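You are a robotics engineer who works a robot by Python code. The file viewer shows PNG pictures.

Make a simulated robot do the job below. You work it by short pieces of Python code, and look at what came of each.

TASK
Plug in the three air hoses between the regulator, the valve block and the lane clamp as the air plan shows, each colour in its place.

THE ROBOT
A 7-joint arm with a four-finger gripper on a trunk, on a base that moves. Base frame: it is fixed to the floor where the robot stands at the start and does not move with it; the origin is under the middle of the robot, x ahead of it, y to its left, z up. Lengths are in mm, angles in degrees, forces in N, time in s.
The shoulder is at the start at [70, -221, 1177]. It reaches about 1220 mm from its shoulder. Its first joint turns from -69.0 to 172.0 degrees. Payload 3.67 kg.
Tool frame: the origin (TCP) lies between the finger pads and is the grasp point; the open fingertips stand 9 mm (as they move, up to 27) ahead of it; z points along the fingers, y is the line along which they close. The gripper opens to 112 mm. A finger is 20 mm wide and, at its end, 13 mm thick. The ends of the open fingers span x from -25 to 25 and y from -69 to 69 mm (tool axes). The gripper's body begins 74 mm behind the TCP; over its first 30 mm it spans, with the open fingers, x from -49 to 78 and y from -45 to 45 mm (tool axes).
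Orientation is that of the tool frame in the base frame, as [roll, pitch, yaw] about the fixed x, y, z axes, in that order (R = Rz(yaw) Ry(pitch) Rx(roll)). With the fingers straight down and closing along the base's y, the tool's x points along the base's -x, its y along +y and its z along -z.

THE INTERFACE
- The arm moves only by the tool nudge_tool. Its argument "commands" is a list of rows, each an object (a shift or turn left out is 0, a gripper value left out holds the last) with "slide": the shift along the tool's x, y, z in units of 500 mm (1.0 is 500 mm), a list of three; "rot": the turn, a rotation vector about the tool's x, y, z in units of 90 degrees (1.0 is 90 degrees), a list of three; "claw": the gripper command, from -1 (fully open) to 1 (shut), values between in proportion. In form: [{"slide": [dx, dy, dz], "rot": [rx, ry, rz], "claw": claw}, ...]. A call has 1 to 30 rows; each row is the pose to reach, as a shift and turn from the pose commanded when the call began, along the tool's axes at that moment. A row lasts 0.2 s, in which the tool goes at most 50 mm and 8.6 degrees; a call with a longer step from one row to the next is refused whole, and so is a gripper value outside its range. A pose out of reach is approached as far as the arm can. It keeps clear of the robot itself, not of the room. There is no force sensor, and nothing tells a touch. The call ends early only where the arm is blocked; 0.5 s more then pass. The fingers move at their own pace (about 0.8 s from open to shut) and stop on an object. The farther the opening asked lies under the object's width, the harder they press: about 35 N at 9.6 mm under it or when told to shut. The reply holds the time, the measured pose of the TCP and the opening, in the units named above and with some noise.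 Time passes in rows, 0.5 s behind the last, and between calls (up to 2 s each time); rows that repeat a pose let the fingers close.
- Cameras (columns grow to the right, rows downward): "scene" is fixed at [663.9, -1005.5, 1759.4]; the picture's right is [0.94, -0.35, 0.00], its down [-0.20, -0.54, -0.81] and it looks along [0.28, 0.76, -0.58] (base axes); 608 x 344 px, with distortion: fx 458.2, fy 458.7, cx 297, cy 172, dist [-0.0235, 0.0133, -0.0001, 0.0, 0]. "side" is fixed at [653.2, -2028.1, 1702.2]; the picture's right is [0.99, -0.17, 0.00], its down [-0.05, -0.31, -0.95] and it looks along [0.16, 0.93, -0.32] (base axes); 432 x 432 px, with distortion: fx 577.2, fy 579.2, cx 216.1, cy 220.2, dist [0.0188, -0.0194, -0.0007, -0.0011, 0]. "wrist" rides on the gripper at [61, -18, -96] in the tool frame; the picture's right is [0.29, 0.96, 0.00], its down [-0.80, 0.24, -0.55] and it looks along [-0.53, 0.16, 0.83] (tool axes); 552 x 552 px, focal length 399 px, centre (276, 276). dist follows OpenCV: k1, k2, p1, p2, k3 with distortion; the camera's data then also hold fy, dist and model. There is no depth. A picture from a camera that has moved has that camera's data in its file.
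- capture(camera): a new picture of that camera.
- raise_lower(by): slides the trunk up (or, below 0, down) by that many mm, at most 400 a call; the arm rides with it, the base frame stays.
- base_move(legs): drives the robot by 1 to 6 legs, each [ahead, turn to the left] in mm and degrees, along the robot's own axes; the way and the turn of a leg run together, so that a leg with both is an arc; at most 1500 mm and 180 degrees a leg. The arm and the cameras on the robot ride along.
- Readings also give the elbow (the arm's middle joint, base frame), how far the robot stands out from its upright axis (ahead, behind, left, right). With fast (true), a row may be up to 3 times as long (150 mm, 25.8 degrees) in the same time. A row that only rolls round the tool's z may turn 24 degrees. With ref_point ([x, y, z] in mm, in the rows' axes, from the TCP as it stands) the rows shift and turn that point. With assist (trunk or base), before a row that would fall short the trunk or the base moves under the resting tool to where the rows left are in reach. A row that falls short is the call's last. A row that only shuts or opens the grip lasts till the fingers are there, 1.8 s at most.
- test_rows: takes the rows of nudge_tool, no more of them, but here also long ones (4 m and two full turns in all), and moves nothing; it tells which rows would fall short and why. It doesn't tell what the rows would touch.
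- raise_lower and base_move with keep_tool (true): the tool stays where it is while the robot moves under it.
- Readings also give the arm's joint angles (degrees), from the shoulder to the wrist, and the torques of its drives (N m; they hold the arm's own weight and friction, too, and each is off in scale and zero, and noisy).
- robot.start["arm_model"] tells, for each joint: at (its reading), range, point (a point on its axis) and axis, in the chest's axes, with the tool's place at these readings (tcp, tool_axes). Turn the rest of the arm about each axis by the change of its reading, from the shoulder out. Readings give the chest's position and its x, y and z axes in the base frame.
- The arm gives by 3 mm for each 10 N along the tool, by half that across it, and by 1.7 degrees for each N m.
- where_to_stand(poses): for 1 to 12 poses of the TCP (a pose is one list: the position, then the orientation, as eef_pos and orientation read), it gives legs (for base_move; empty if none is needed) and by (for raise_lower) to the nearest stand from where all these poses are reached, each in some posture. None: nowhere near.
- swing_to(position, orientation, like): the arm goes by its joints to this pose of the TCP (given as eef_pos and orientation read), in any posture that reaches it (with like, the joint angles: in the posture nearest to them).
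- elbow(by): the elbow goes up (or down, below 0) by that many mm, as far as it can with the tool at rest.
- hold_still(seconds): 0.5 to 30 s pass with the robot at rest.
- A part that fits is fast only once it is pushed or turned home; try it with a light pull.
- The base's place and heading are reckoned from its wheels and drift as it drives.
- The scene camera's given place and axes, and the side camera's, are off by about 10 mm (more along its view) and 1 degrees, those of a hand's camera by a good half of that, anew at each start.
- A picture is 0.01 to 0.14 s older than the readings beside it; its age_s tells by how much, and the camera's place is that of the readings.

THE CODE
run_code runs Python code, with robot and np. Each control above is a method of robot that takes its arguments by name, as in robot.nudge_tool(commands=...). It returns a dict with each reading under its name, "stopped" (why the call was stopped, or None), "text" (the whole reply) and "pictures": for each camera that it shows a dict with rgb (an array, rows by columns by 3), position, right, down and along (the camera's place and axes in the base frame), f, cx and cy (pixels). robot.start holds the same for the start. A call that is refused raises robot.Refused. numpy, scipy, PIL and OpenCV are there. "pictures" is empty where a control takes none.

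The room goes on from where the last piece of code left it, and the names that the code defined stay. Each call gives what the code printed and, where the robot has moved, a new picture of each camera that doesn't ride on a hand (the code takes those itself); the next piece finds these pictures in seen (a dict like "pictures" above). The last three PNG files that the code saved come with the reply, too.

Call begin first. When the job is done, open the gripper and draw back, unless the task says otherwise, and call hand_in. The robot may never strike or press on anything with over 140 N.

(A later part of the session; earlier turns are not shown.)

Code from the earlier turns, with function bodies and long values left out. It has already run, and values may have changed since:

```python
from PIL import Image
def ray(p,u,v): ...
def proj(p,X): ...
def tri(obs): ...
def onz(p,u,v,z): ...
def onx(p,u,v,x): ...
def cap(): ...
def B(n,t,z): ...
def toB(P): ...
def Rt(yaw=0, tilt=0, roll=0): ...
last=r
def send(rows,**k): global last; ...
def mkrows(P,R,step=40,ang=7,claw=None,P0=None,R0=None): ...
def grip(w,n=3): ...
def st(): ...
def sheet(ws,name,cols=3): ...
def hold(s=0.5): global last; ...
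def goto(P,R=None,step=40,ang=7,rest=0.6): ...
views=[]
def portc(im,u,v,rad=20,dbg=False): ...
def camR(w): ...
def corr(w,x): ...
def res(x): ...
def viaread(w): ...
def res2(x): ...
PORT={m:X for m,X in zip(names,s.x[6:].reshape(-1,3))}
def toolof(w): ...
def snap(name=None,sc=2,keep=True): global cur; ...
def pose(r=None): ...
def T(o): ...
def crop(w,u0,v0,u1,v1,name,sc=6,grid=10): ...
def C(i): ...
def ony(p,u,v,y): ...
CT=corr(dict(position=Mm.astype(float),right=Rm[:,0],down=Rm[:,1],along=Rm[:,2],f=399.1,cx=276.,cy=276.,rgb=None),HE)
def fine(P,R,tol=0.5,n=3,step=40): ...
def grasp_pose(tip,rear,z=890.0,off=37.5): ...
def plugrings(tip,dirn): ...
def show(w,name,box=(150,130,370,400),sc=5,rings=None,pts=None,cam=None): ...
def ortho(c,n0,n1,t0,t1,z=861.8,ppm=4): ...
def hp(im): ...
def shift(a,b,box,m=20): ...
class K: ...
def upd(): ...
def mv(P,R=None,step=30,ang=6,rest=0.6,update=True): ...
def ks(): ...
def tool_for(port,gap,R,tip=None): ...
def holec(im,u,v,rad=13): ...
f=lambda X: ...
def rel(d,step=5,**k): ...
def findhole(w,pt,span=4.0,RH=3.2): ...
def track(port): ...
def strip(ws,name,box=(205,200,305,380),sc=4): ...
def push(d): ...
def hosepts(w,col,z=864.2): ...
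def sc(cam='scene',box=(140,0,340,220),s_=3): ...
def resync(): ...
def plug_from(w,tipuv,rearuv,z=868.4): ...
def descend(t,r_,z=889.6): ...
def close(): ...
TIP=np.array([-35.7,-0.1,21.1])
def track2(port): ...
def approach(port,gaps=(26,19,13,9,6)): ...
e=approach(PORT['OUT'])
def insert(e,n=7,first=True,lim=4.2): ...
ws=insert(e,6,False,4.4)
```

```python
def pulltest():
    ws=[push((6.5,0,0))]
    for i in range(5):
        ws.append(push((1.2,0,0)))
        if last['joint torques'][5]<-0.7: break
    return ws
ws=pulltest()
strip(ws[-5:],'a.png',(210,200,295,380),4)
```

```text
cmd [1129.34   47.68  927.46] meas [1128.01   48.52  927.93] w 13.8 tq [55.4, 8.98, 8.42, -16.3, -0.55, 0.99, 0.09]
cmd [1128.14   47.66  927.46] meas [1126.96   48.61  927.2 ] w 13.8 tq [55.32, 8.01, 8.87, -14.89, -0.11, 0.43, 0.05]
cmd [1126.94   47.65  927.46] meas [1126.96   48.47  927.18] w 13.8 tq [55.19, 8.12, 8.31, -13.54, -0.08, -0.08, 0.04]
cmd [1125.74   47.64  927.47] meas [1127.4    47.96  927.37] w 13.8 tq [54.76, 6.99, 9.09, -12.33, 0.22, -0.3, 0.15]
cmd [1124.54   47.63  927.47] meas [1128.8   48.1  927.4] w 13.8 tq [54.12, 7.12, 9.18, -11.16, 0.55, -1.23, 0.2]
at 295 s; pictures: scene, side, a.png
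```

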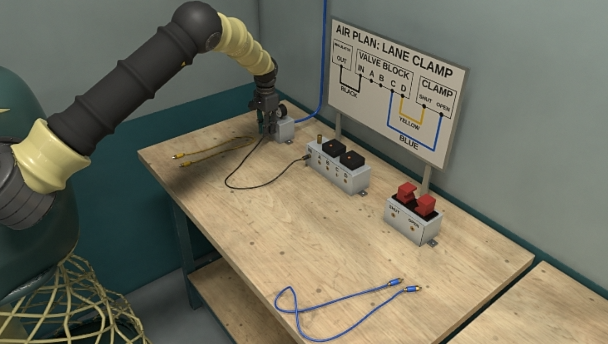

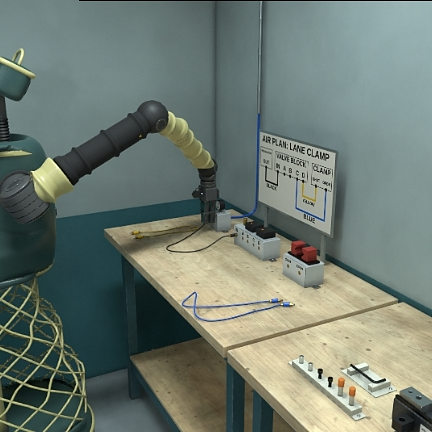

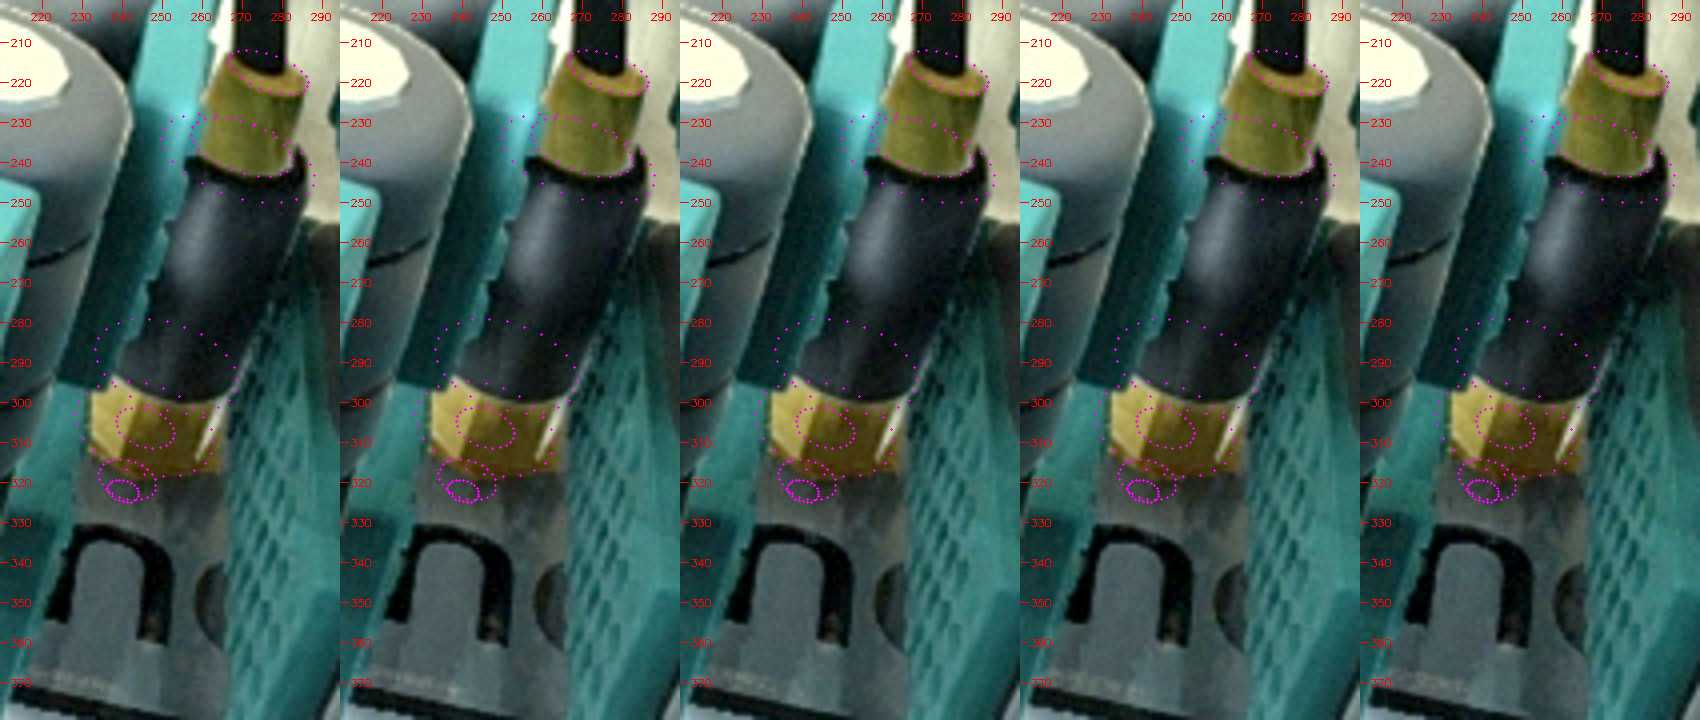

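```python
def release(back=8):
    push((-6,0,0)); push((2.8,0,0))
    grip(27,4); hold()
    mv(K.P+B(-back,0,14),step=8,update=False); mv(K.P+B(-10,0,50),step=15); resync()
release()
mv(B(1040,0,1010),Rt(0)); grip(112,5); hold(); w0=snap()
mv(B(950,-400,1060),Rt(0)); 
mv(B(850,-650,1080),Rt(0,-20)); w1=snap()
mv(B(1040,-730,960),Rt(0,0)); ks(); w2=snap()
sheet([w0,w1,w2],'a.png')
show(w2,'b.png',(140,100,400,340),4)
```

```text
cmd [1130.54   47.69  927.45] meas [1128.23   48.66  928.21] w 13.8 tq [56.83, 9.29, 7.57, -16.7, -0.88, 1.61, 0.14]
cmd [1127.74   47.66  927.46] meas [1127.14   47.4   928.06] w 13.8 tq [55.17, 9.22, 7.52, -14.53, -0.49, 0.17, 0.18]
K [1040.65 -729.84  960.93] yaw 0.1 pitch -0.1 inn [0.82 0.21 1.17] [-0.15  0.16 -0.15] w 111.7 tq [40.04, -25.04, 12.29, -11.9, 0.24, 0.47, 0.01]
at 317 s; pictures: scene, side, a.png, b.png
```

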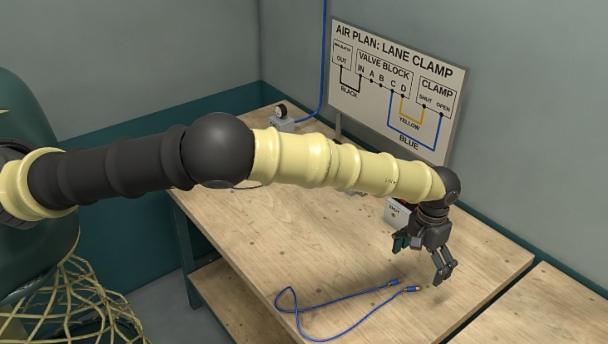

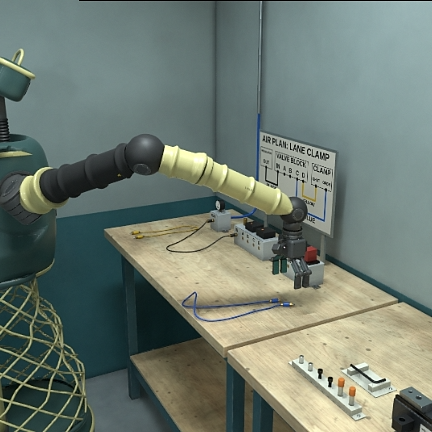

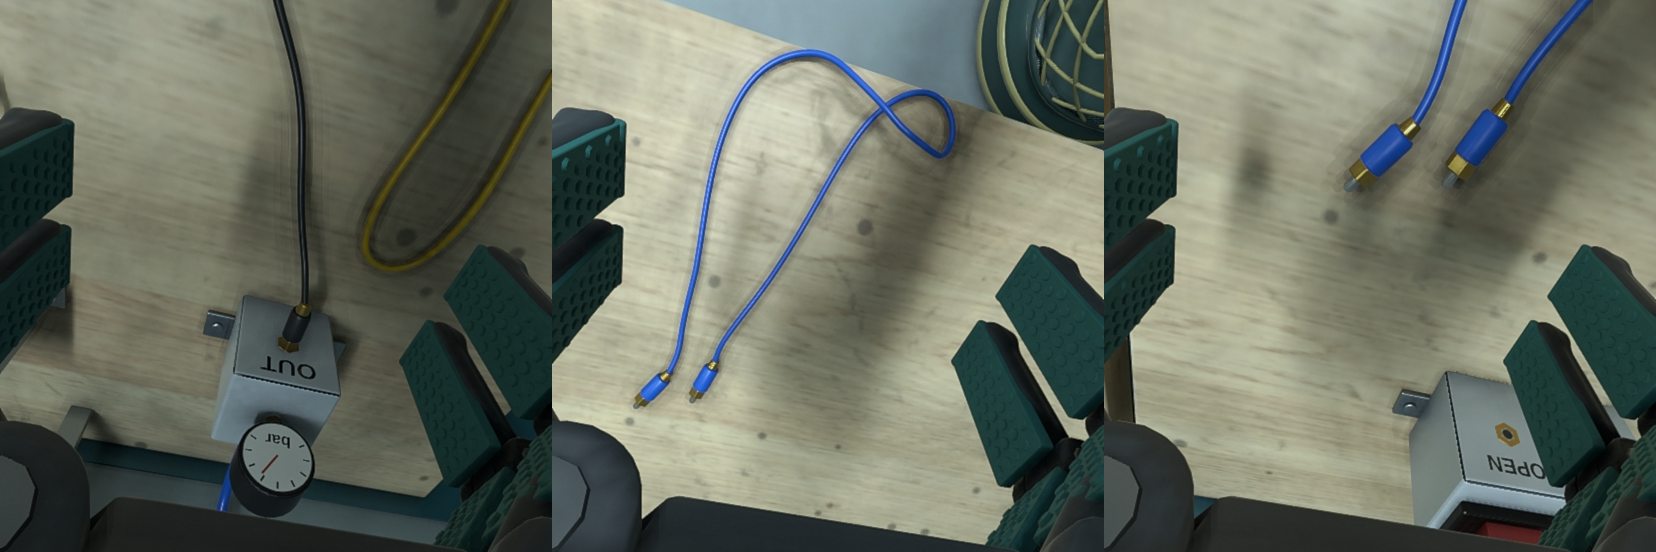

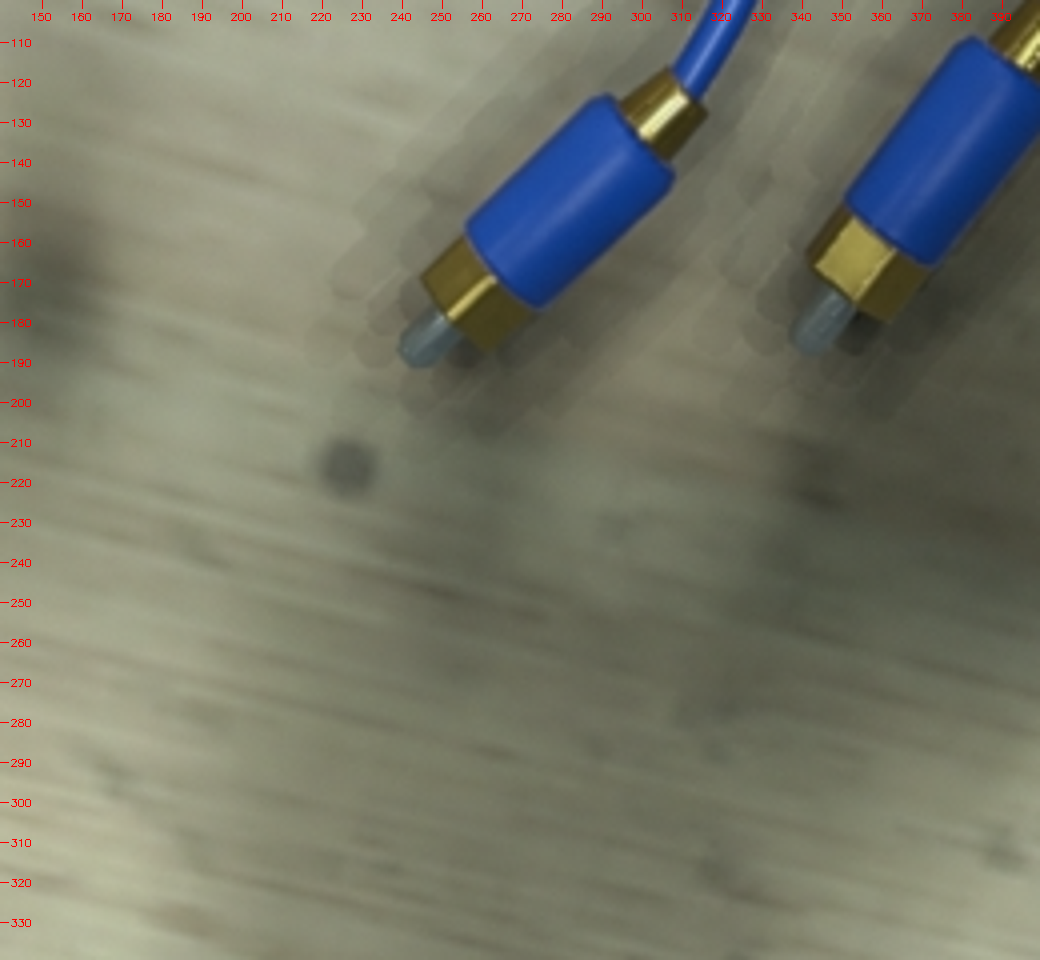

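```python
t,r_=plug_from(w2,(342,186),(400.5,103))
grip(30,5); hold()
Pg,Rg,yw=grasp_pose(t,r_); mv(Pg+[0,0,30],Rg,step=15); mv(Pg+[0,0,24],Rg); ks(); w=snap()
show(w,'a.png',(190,140,350,340),6,rings=plugrings(t,t-r_))
```

```text
len 43.7 [1039.15 -694.5   868.14] [ 994.73 -684.62  868.11]
K [1002.81 -686.26  914.22] yaw -12.5 pitch -0.0 inn [0.73 0.27 0.59] [ 0.02  0.09 -0.08] w 30.3 tq [38.59, -25.43, 12.47, -11.4, 0.26, 0.39, 0.07]
at 323 s; pictures: scene, side, a.png
```

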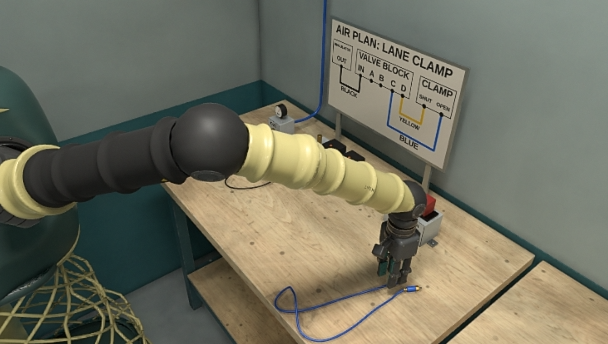

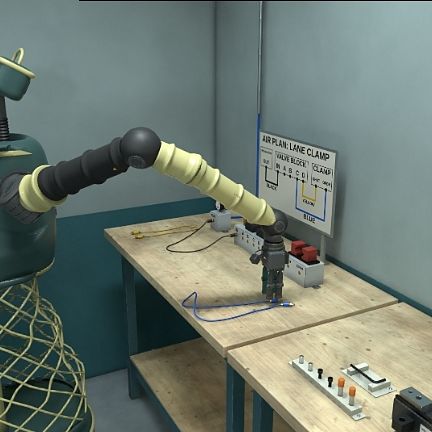

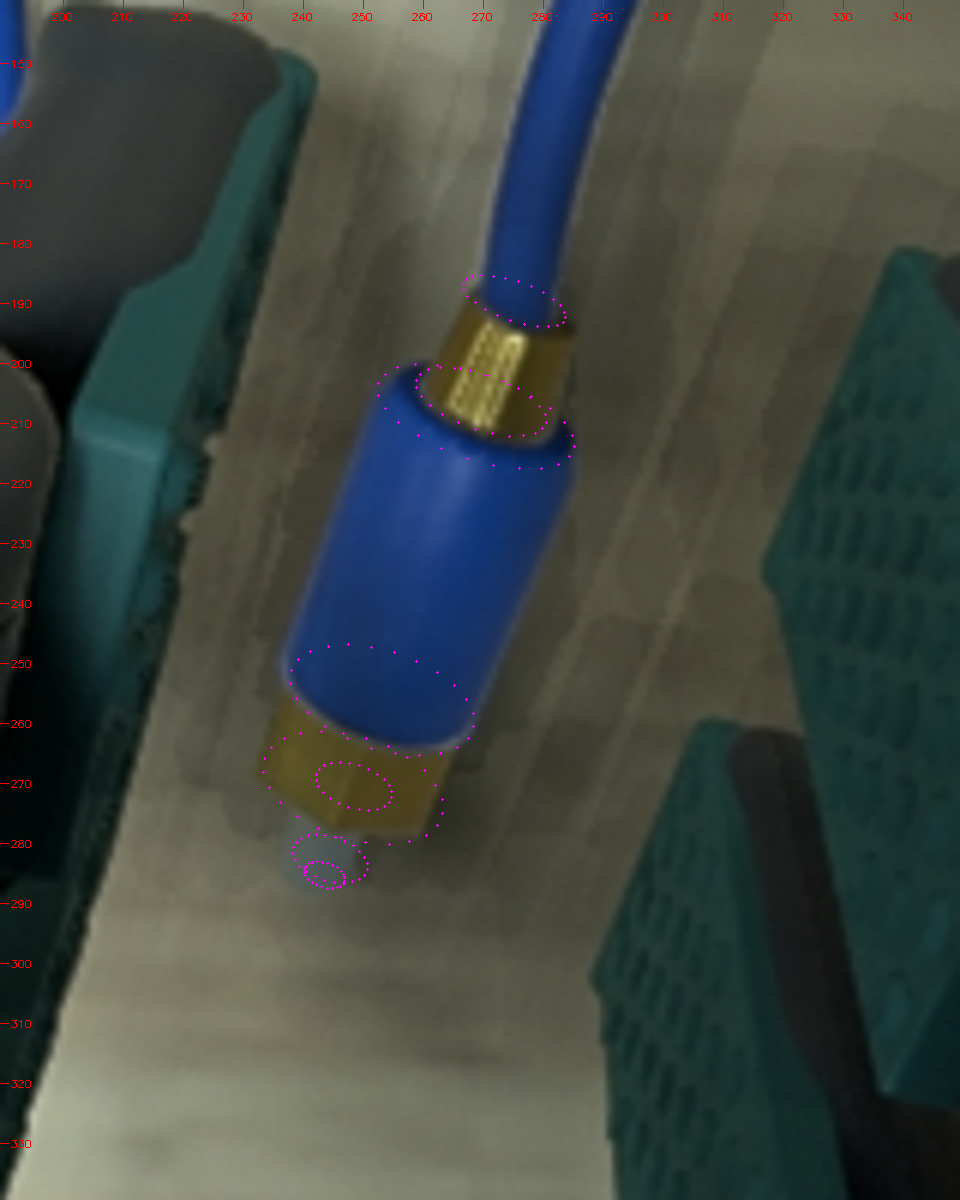

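```python
for uv in [(242,189),(312,122),(340,75),(352,30)]: print(K.R.T@(onz(w2['c'],*uv,867)-K.P))
t,r_=plug_from(w,(242.5,285),(276.3,189.8))
grip(26,4); hold()
w0=descend(t,r_,889.6)
TIP=np.array([-36.5,0,K.P[2]-868.2]); print(TIP)
w1=close(); mv(K.P+[0,0,45],step=15); w2=snap()
strip([w0,w1,w2],'a.png',(200,190,310,350),5)
```

```text
[-62.91 -41.42  47.19]
[-18.88 -28.76  47.21]
[  3.04 -28.88  47.23]
[ 18.74 -34.11  47.24]
len 45.5 [1038.45 -695.14  868.06] [ 994.25 -684.38  868.02]
yaw -13.690646394991674
K [1002.4  -686.18  889.48] yaw -13.7 pitch -0.0 inn [-0.48  0.92 -0.53] [0.02 0.02 0.12] w 26.2 tq [39.26, -24.67, 11.85, -11.21, 0.22, 0.46, 0.05]
[-36.5    0.    21.28]
w 13.8
at 334 s; pictures: scene, side, a.png
```

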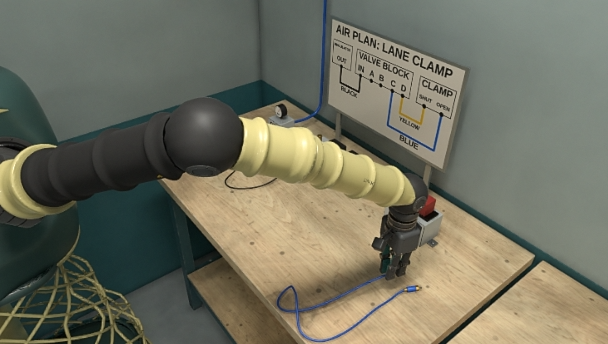

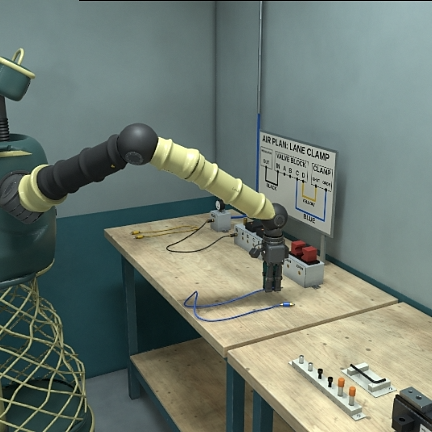

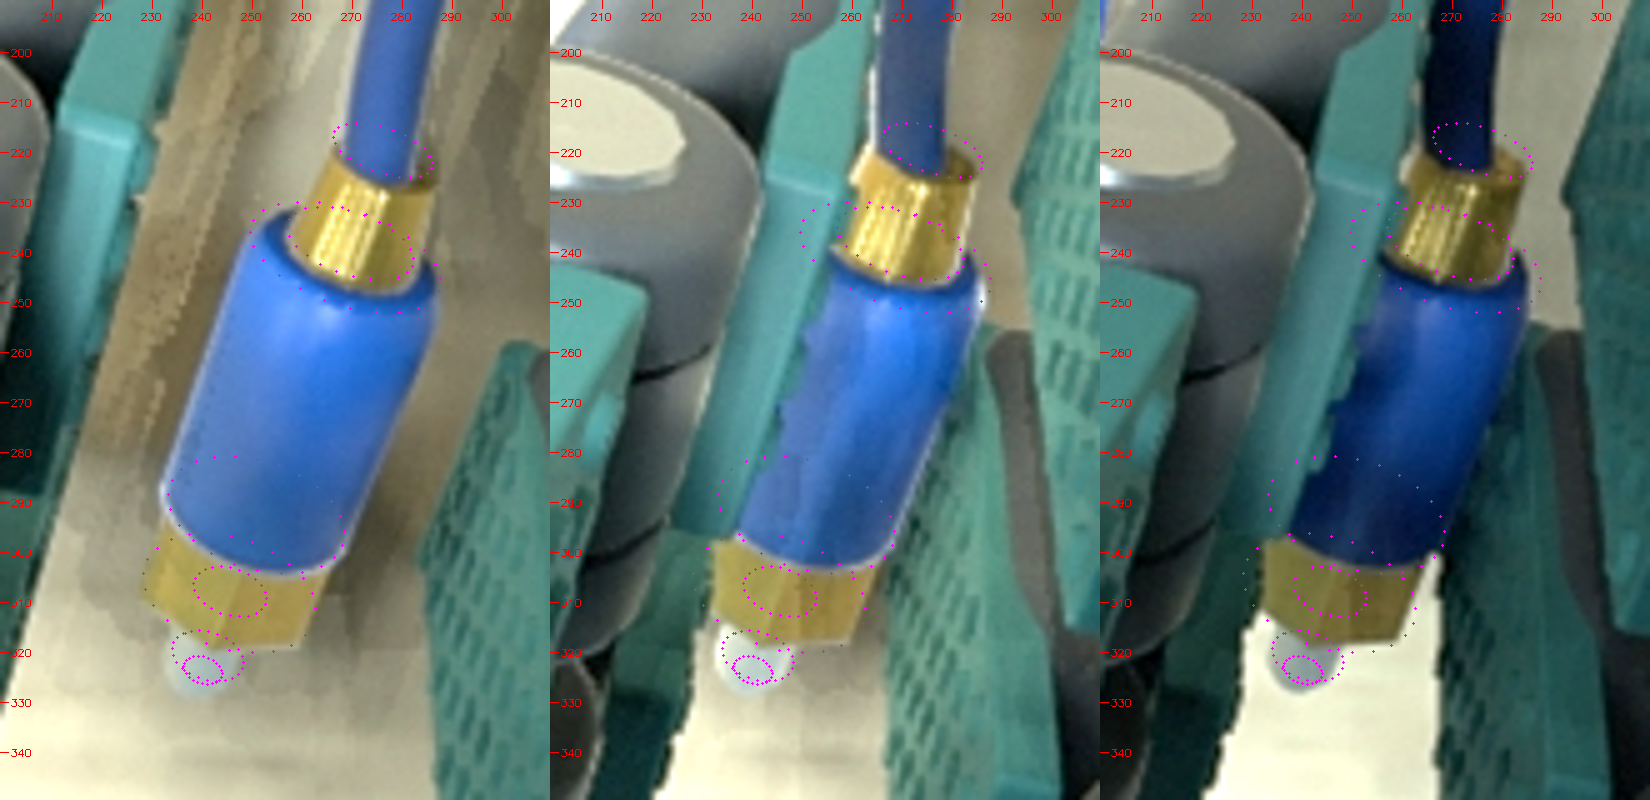

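```python
TIP=np.array([-37.0,-0.1,21.3]); FY=0.9
mv(B(1020,-560,1000),Rt(0),step=20)
mv(B(1050,-320,1020),Rt(0),step=20); ks()
Image.fromarray(sc('side',(150,200,350,350),6)).save('b.png')
```

```text
K [1050.45 -319.01 1018.87] yaw -0.1 pitch 0.0 inn [ 0.6   1.32 -1.51] [ 0.02 -0.    0.07] w 13.8 tq [43.73, -10.78, 11.95, -11.89, 0.21, 0.32, 0.04]
at 341 s; pictures: scene, side, b.png
```

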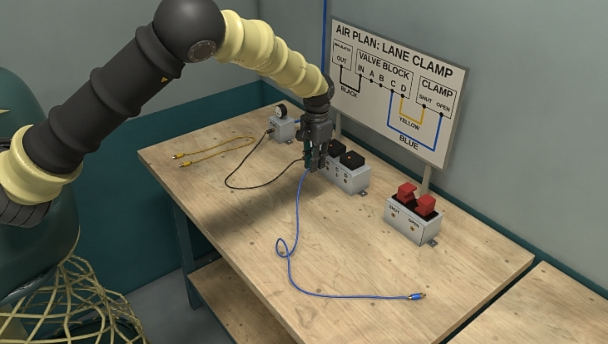

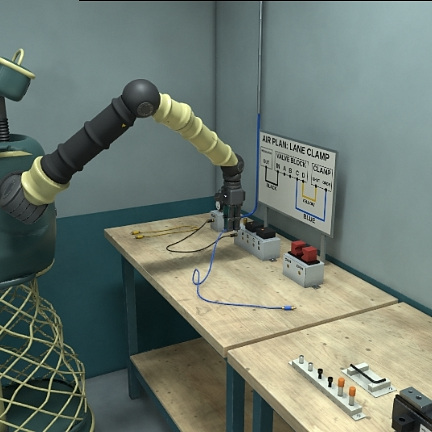

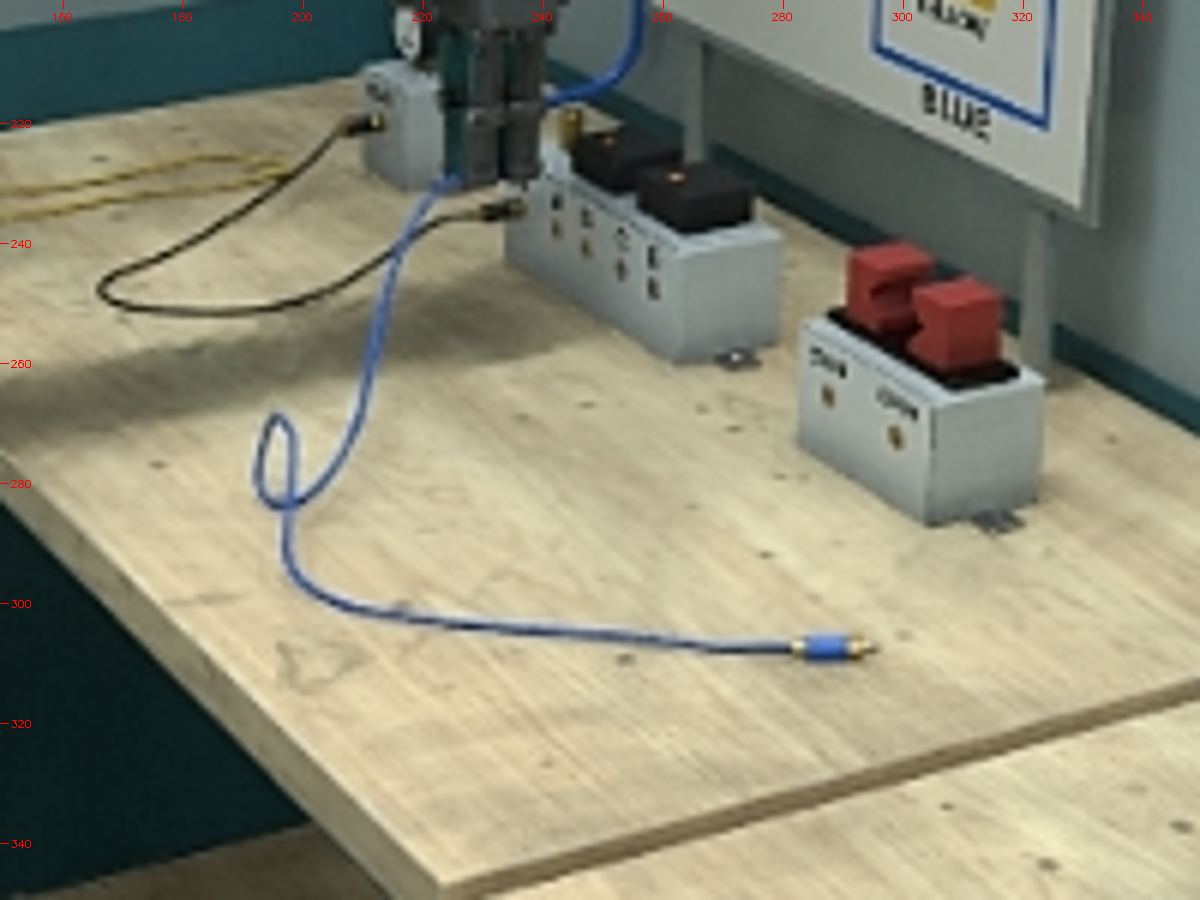

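```python
ims=[]
for n,t_,z in [(1020,-330,1150),(990,-370,1280),(960,-420,1400)]:
    mv(B(n,t_,z),Rt(0),step=15); ims.append(sc('side',(150,110,350,350),3))
ks(); Image.fromarray(np.hstack(ims)).save('b.png')
```

```text
K [ 959.63 -420.1  1400.2 ] yaw -0.1 pitch 0.0 inn [-0.63 -0.16  0.35] [ 0.26 -0.03  0.1 ] w 13.8 tq [31.3, -20.11, 12.46, -14.58, 0.3, 0.34, 0.05]
at 351 s; pictures: scene, side, b.png
```

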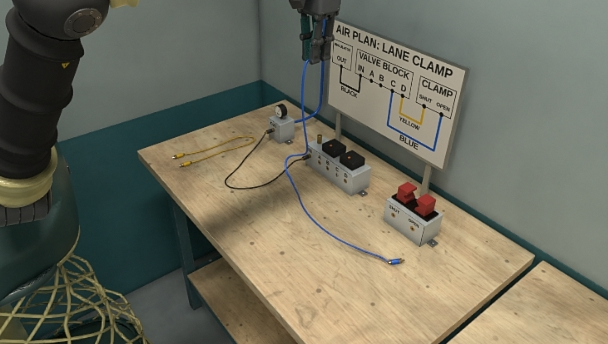

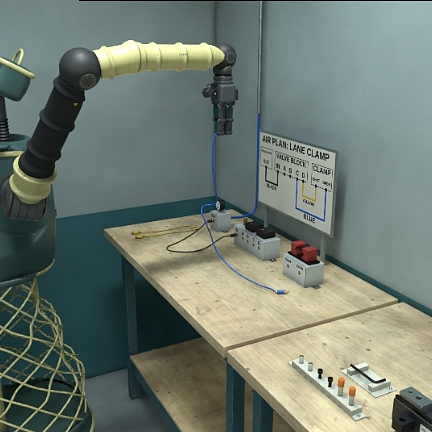

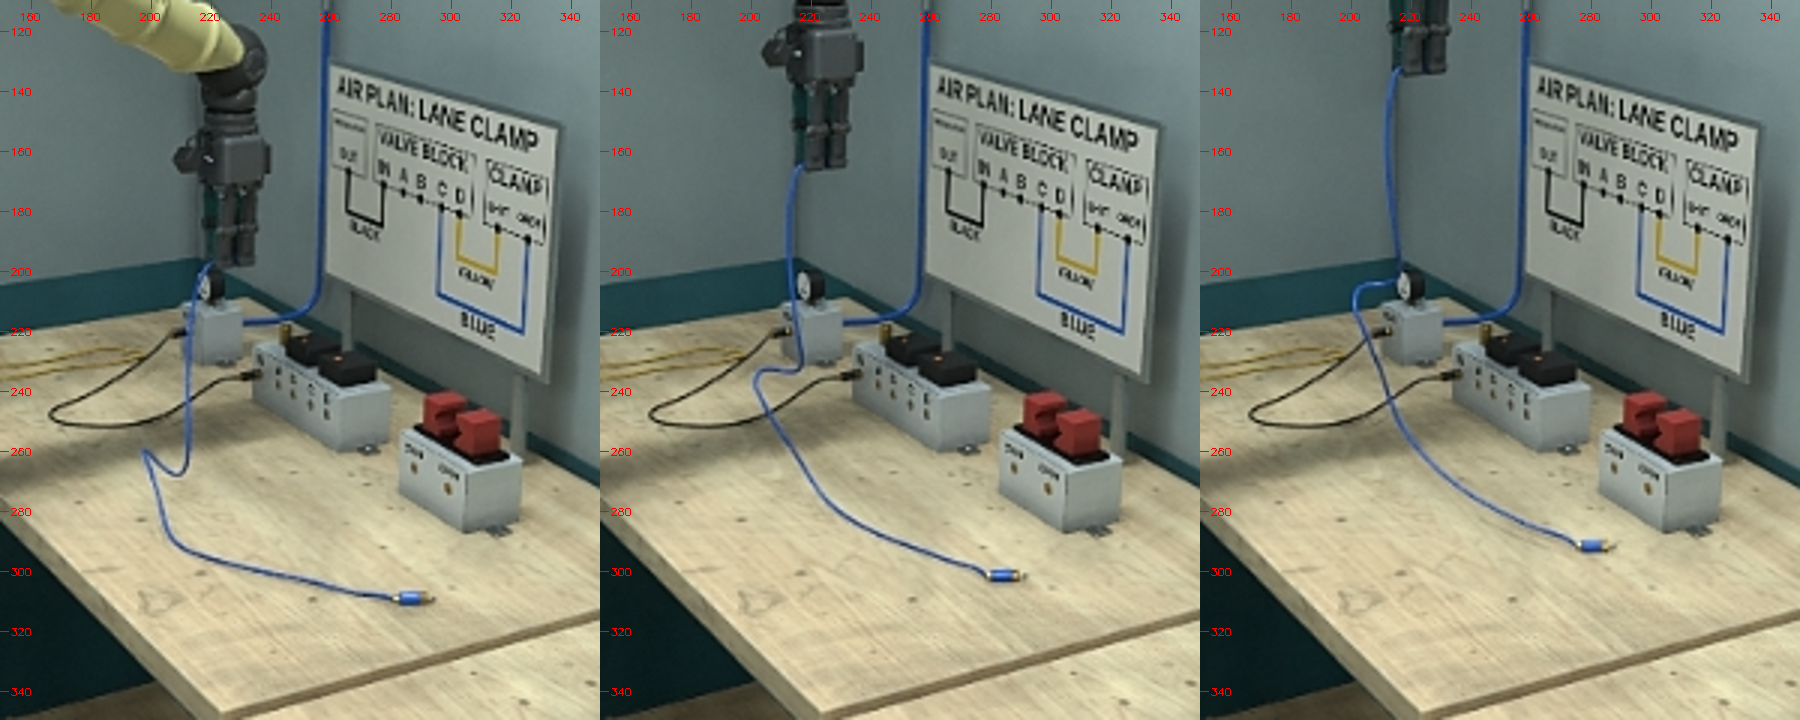

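```python
mv(B(880,-360,1200),Rt(0),step=15)
mv(B(900,-300,1040),Rt(0),step=15)
mv(B(1000,-297,950),Rt(FY),step=15)
mv(tool_for(PORT['C'],35,Rt(FY)),Rt(FY),step=15); ks(); w3=snap()
strip([w2,w3],'a.png',(200,190,310,410),5)
```

```text
K [1087.87 -297.88  928.28] yaw 0.9 pitch -0.0 inn [ 0.62 -0.01 -0.43] [ 0.27  0.05 -0.05] w 13.8 tq [48.41, -7.76, 11.61, -11.09, 0.21, 0.47, 0.06]
at 364 s; pictures: scene, side, a.png
```

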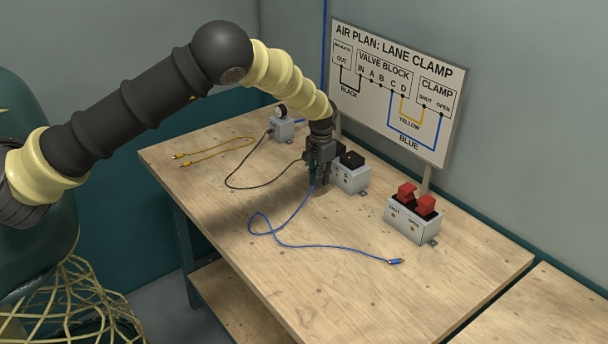

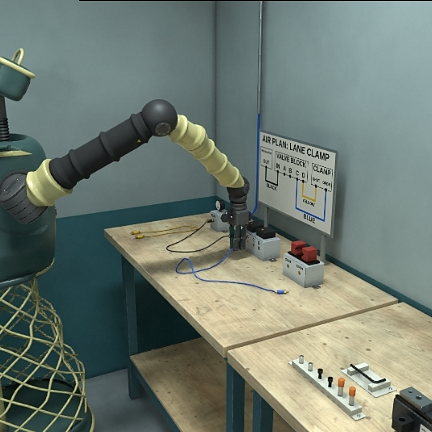

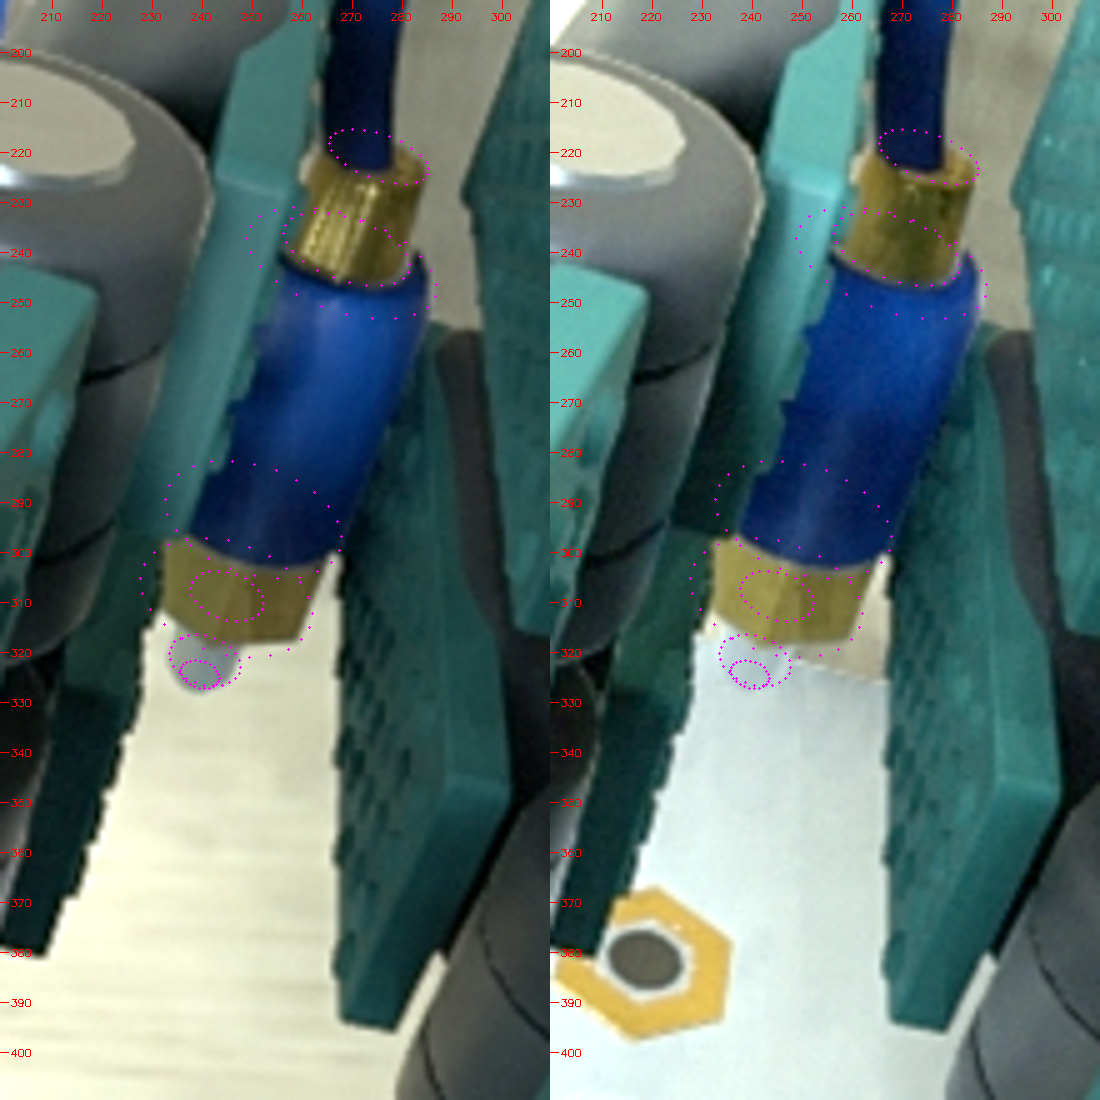

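```python
e=approach(PORT['C']); ks()
strip([views[-1]],'a.png',(190,270,300,420),6)
```

```text
K [-34.7    0.02  -0.24] raw [-34.39   0.05  -0.49] fused [-34.19  -0.49   0.43] score 0.60 tq [-11.09, 0.21, 0.47]
K [-26.4   0.3  -0.8] raw [-26.19   0.09  -1.2 ] fused [-25.99  -0.22  -0.27] score 0.60 tq [-10.79, 0.23, 0.37]
K [-19.38   0.24  -0.63] raw [-19.29  -0.38  -0.75] fused [-18.48  -0.02   0.34] score 0.59 tq [-11.55, 0.29, 0.48]
K [-14.21   0.4   -0.85] raw [-15.21   0.85  -0.68] fused [-13.83   0.85  -0.53] score 0.60 tq [-11.53, 0.22, 0.4]
K [-9.78 -0.15 -0.2 ] raw [-11.27   0.3    0.63] fused [-9.05 -0.16  0.5 ] score 0.58 tq [-11.28, 0.24, 0.53]
K [-6.65 -0.11 -0.36] raw [-6.32 -0.33  0.23] fused [-5.93 -0.61  0.38] score 0.58 tq [-11.37, 0.27, 0.41]
K [1115.92 -297.24  928.17] yaw 0.9 pitch -0.1 inn [0.43 0.3  0.77] [ 0.09  0.05 -0.01] w 13.8 tq [50.3, -6.72, 11.87, -11.37, 0.27, 0.41, 0.01]
at 371 s; pictures: scene, side, a.png
```

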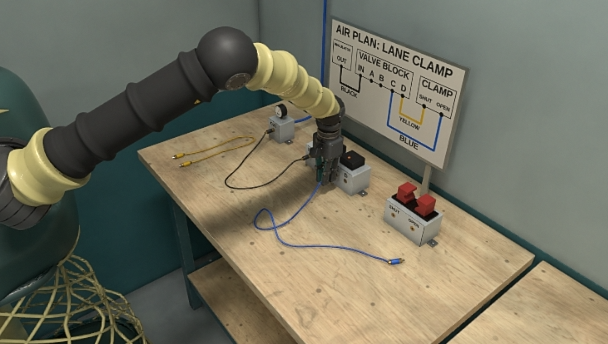

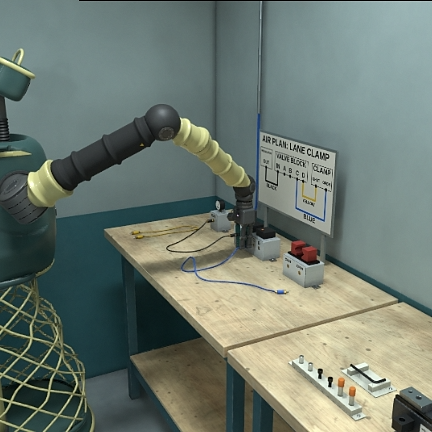

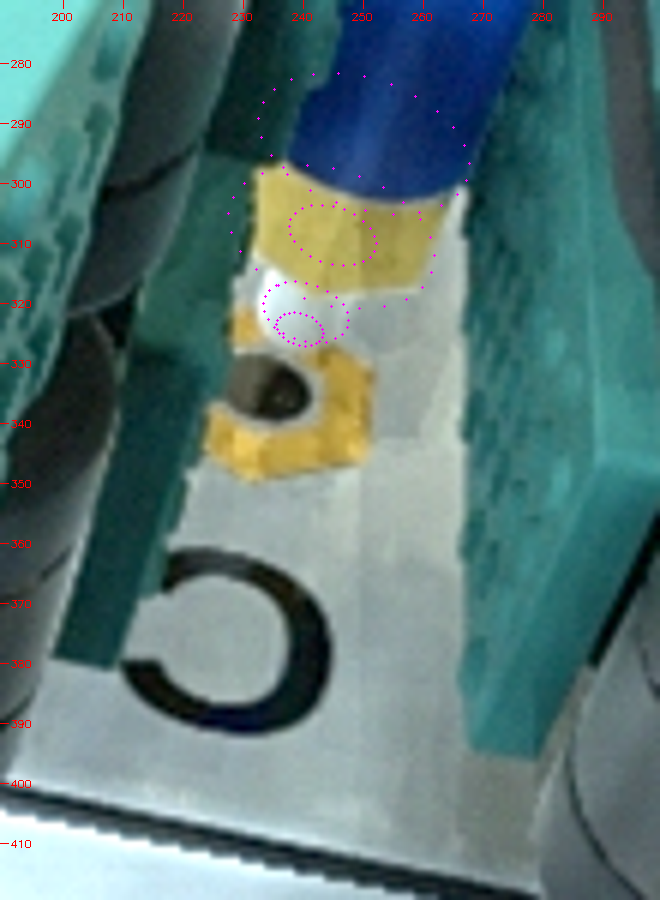

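```python
ws=[push((e[0]+1.5,-0.4,0))]+insert(e,4,False)
strip(ws,'a.png',(210,200,295,380),4)
```

```text
cmd [1120.36 -297.57  928.17] meas [1118.15 -296.91  928.93] w 13.8 tq [50.06, -7.0, 11.64, -11.33, 0.19, 0.47, 0.11]
cmd [1122.36 -297.54  928.17] meas [1120.58 -296.42  928.19] w 13.8 tq [50.42, -6.89, 11.86, -11.82, 0.25, 0.42, 0.05]
cmd [1124.36 -297.51  928.17] meas [1122.16 -299.04  927.67] w 13.8 tq [52.89, -7.77, 12.7, -13.54, 0.11, 1.17, 0.11]
cmd [1126.36 -297.48  928.16] meas [1125.11 -297.29  928.14] w 13.8 tq [53.34, -7.43, 12.98, -14.27, -0.06, 1.65, 0.05]
cmd [1128.36 -297.44  928.16] meas [1124.43 -296.92  927.71] w 13.8 tq [54.03, -7.7, 13.4, -15.14, -0.18, 2.07, 0.07]
at 377 s; pictures: scene, side, a.png
```

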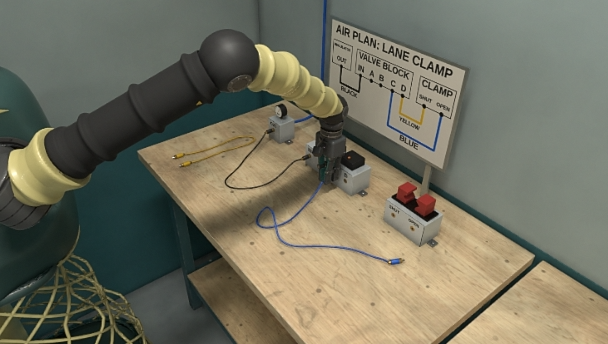

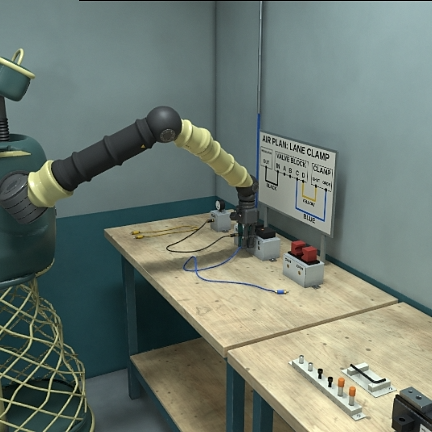

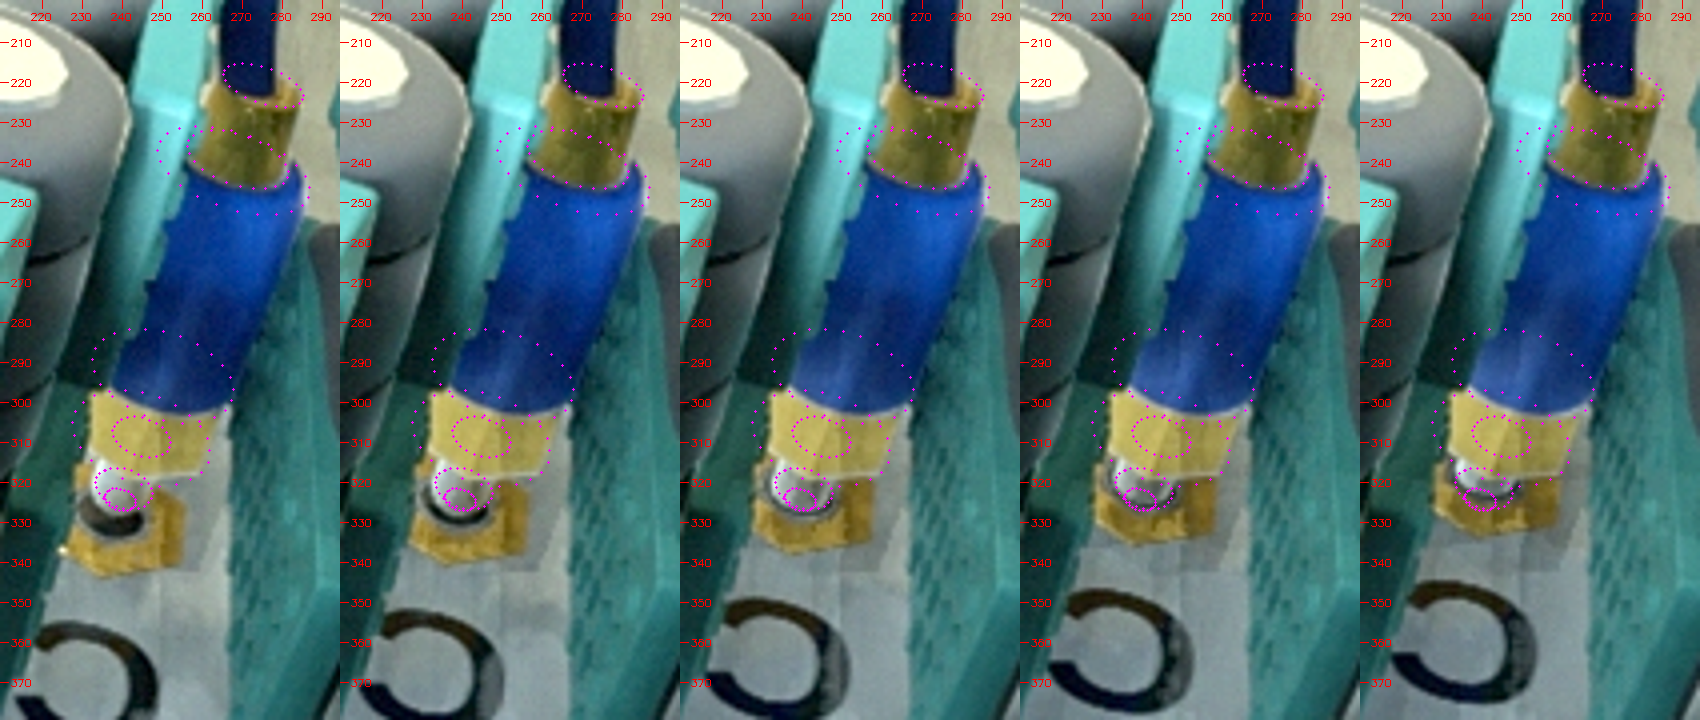

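```python
ws=insert(e,7,False,4.6)
strip(ws[-5:],'a.png',(210,200,295,380),4)
wp=pulltest()
strip(wp[-5:],'b.png',(210,200,295,380),4)
```

```text
cmd [1130.36 -297.41  928.16] meas [1126.   -297.06  928.26] w 13.8 tq [53.39, -7.55, 12.58, -16.55, -0.53, 2.6, 0.1]
cmd [1132.36 -297.38  928.16] meas [1126.13 -297.34  927.67] w 13.8 tq [53.77, -7.42, 12.7, -18.55, -0.89, 3.37, 0.17]
cmd [1134.36 -297.35  928.16] meas [1130.4  -296.32  927.65] w 13.8 tq [54.65, -7.93, 13.48, -16.62, -0.41, 2.68, 0.08]
cmd [1136.36 -297.31  928.15] meas [1131.03 -297.34  928.54] w 13.8 tq [54.81, -7.55, 13.25, -18.42, -0.75, 3.83, 0.07]
cmd [1138.36 -297.28  928.15] meas [1132.   -297.49  928.92] w 13.8 tq [56.06, -8.36, 14.23, -20.28, -0.99, 4.57, 0.07]
cmd [1140.36 -297.25  928.15] meas [1131.1  -296.58  928.87] w 13.8 tq [56.53, -9.27, 15.09, -24.01, -1.57, 6.46, 0.08]
cmd [1133.86 -297.35  928.16] meas [1130.79 -296.53  927.96] w 13.8 tq [52.92, -7.59, 13.03, -16.6, -0.51, 2.6, -0.02]
cmd [1132.66 -297.37  928.16] meas [1131.17 -297.17  928.1 ] w 13.8 tq [52.26, -6.91, 12.08, -14.18, -0.22, 1.56, 0.02]
cmd [1131.46 -297.39  928.16] meas [1131.13 -297.22  928.09] w 13.8 tq [52.87, -6.64, 11.3, -13.83, -0.19, 0.73, -0.03]
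cmd [1130.26 -297.41  928.16] meas [1130.59 -297.73  927.37] w 13.8 tq [52.32, -7.18, 11.47, -11.22, 0.27, 0.08, 0.12]
cmd [1129.06 -297.43  928.16] meas [1131.14 -296.91  927.47] w 13.8 tq [50.77, -6.62, 11.16, -9.99, 0.55, -0.78, 0.02]
at 388 s; pictures: scene, side, a.png, b.png
```

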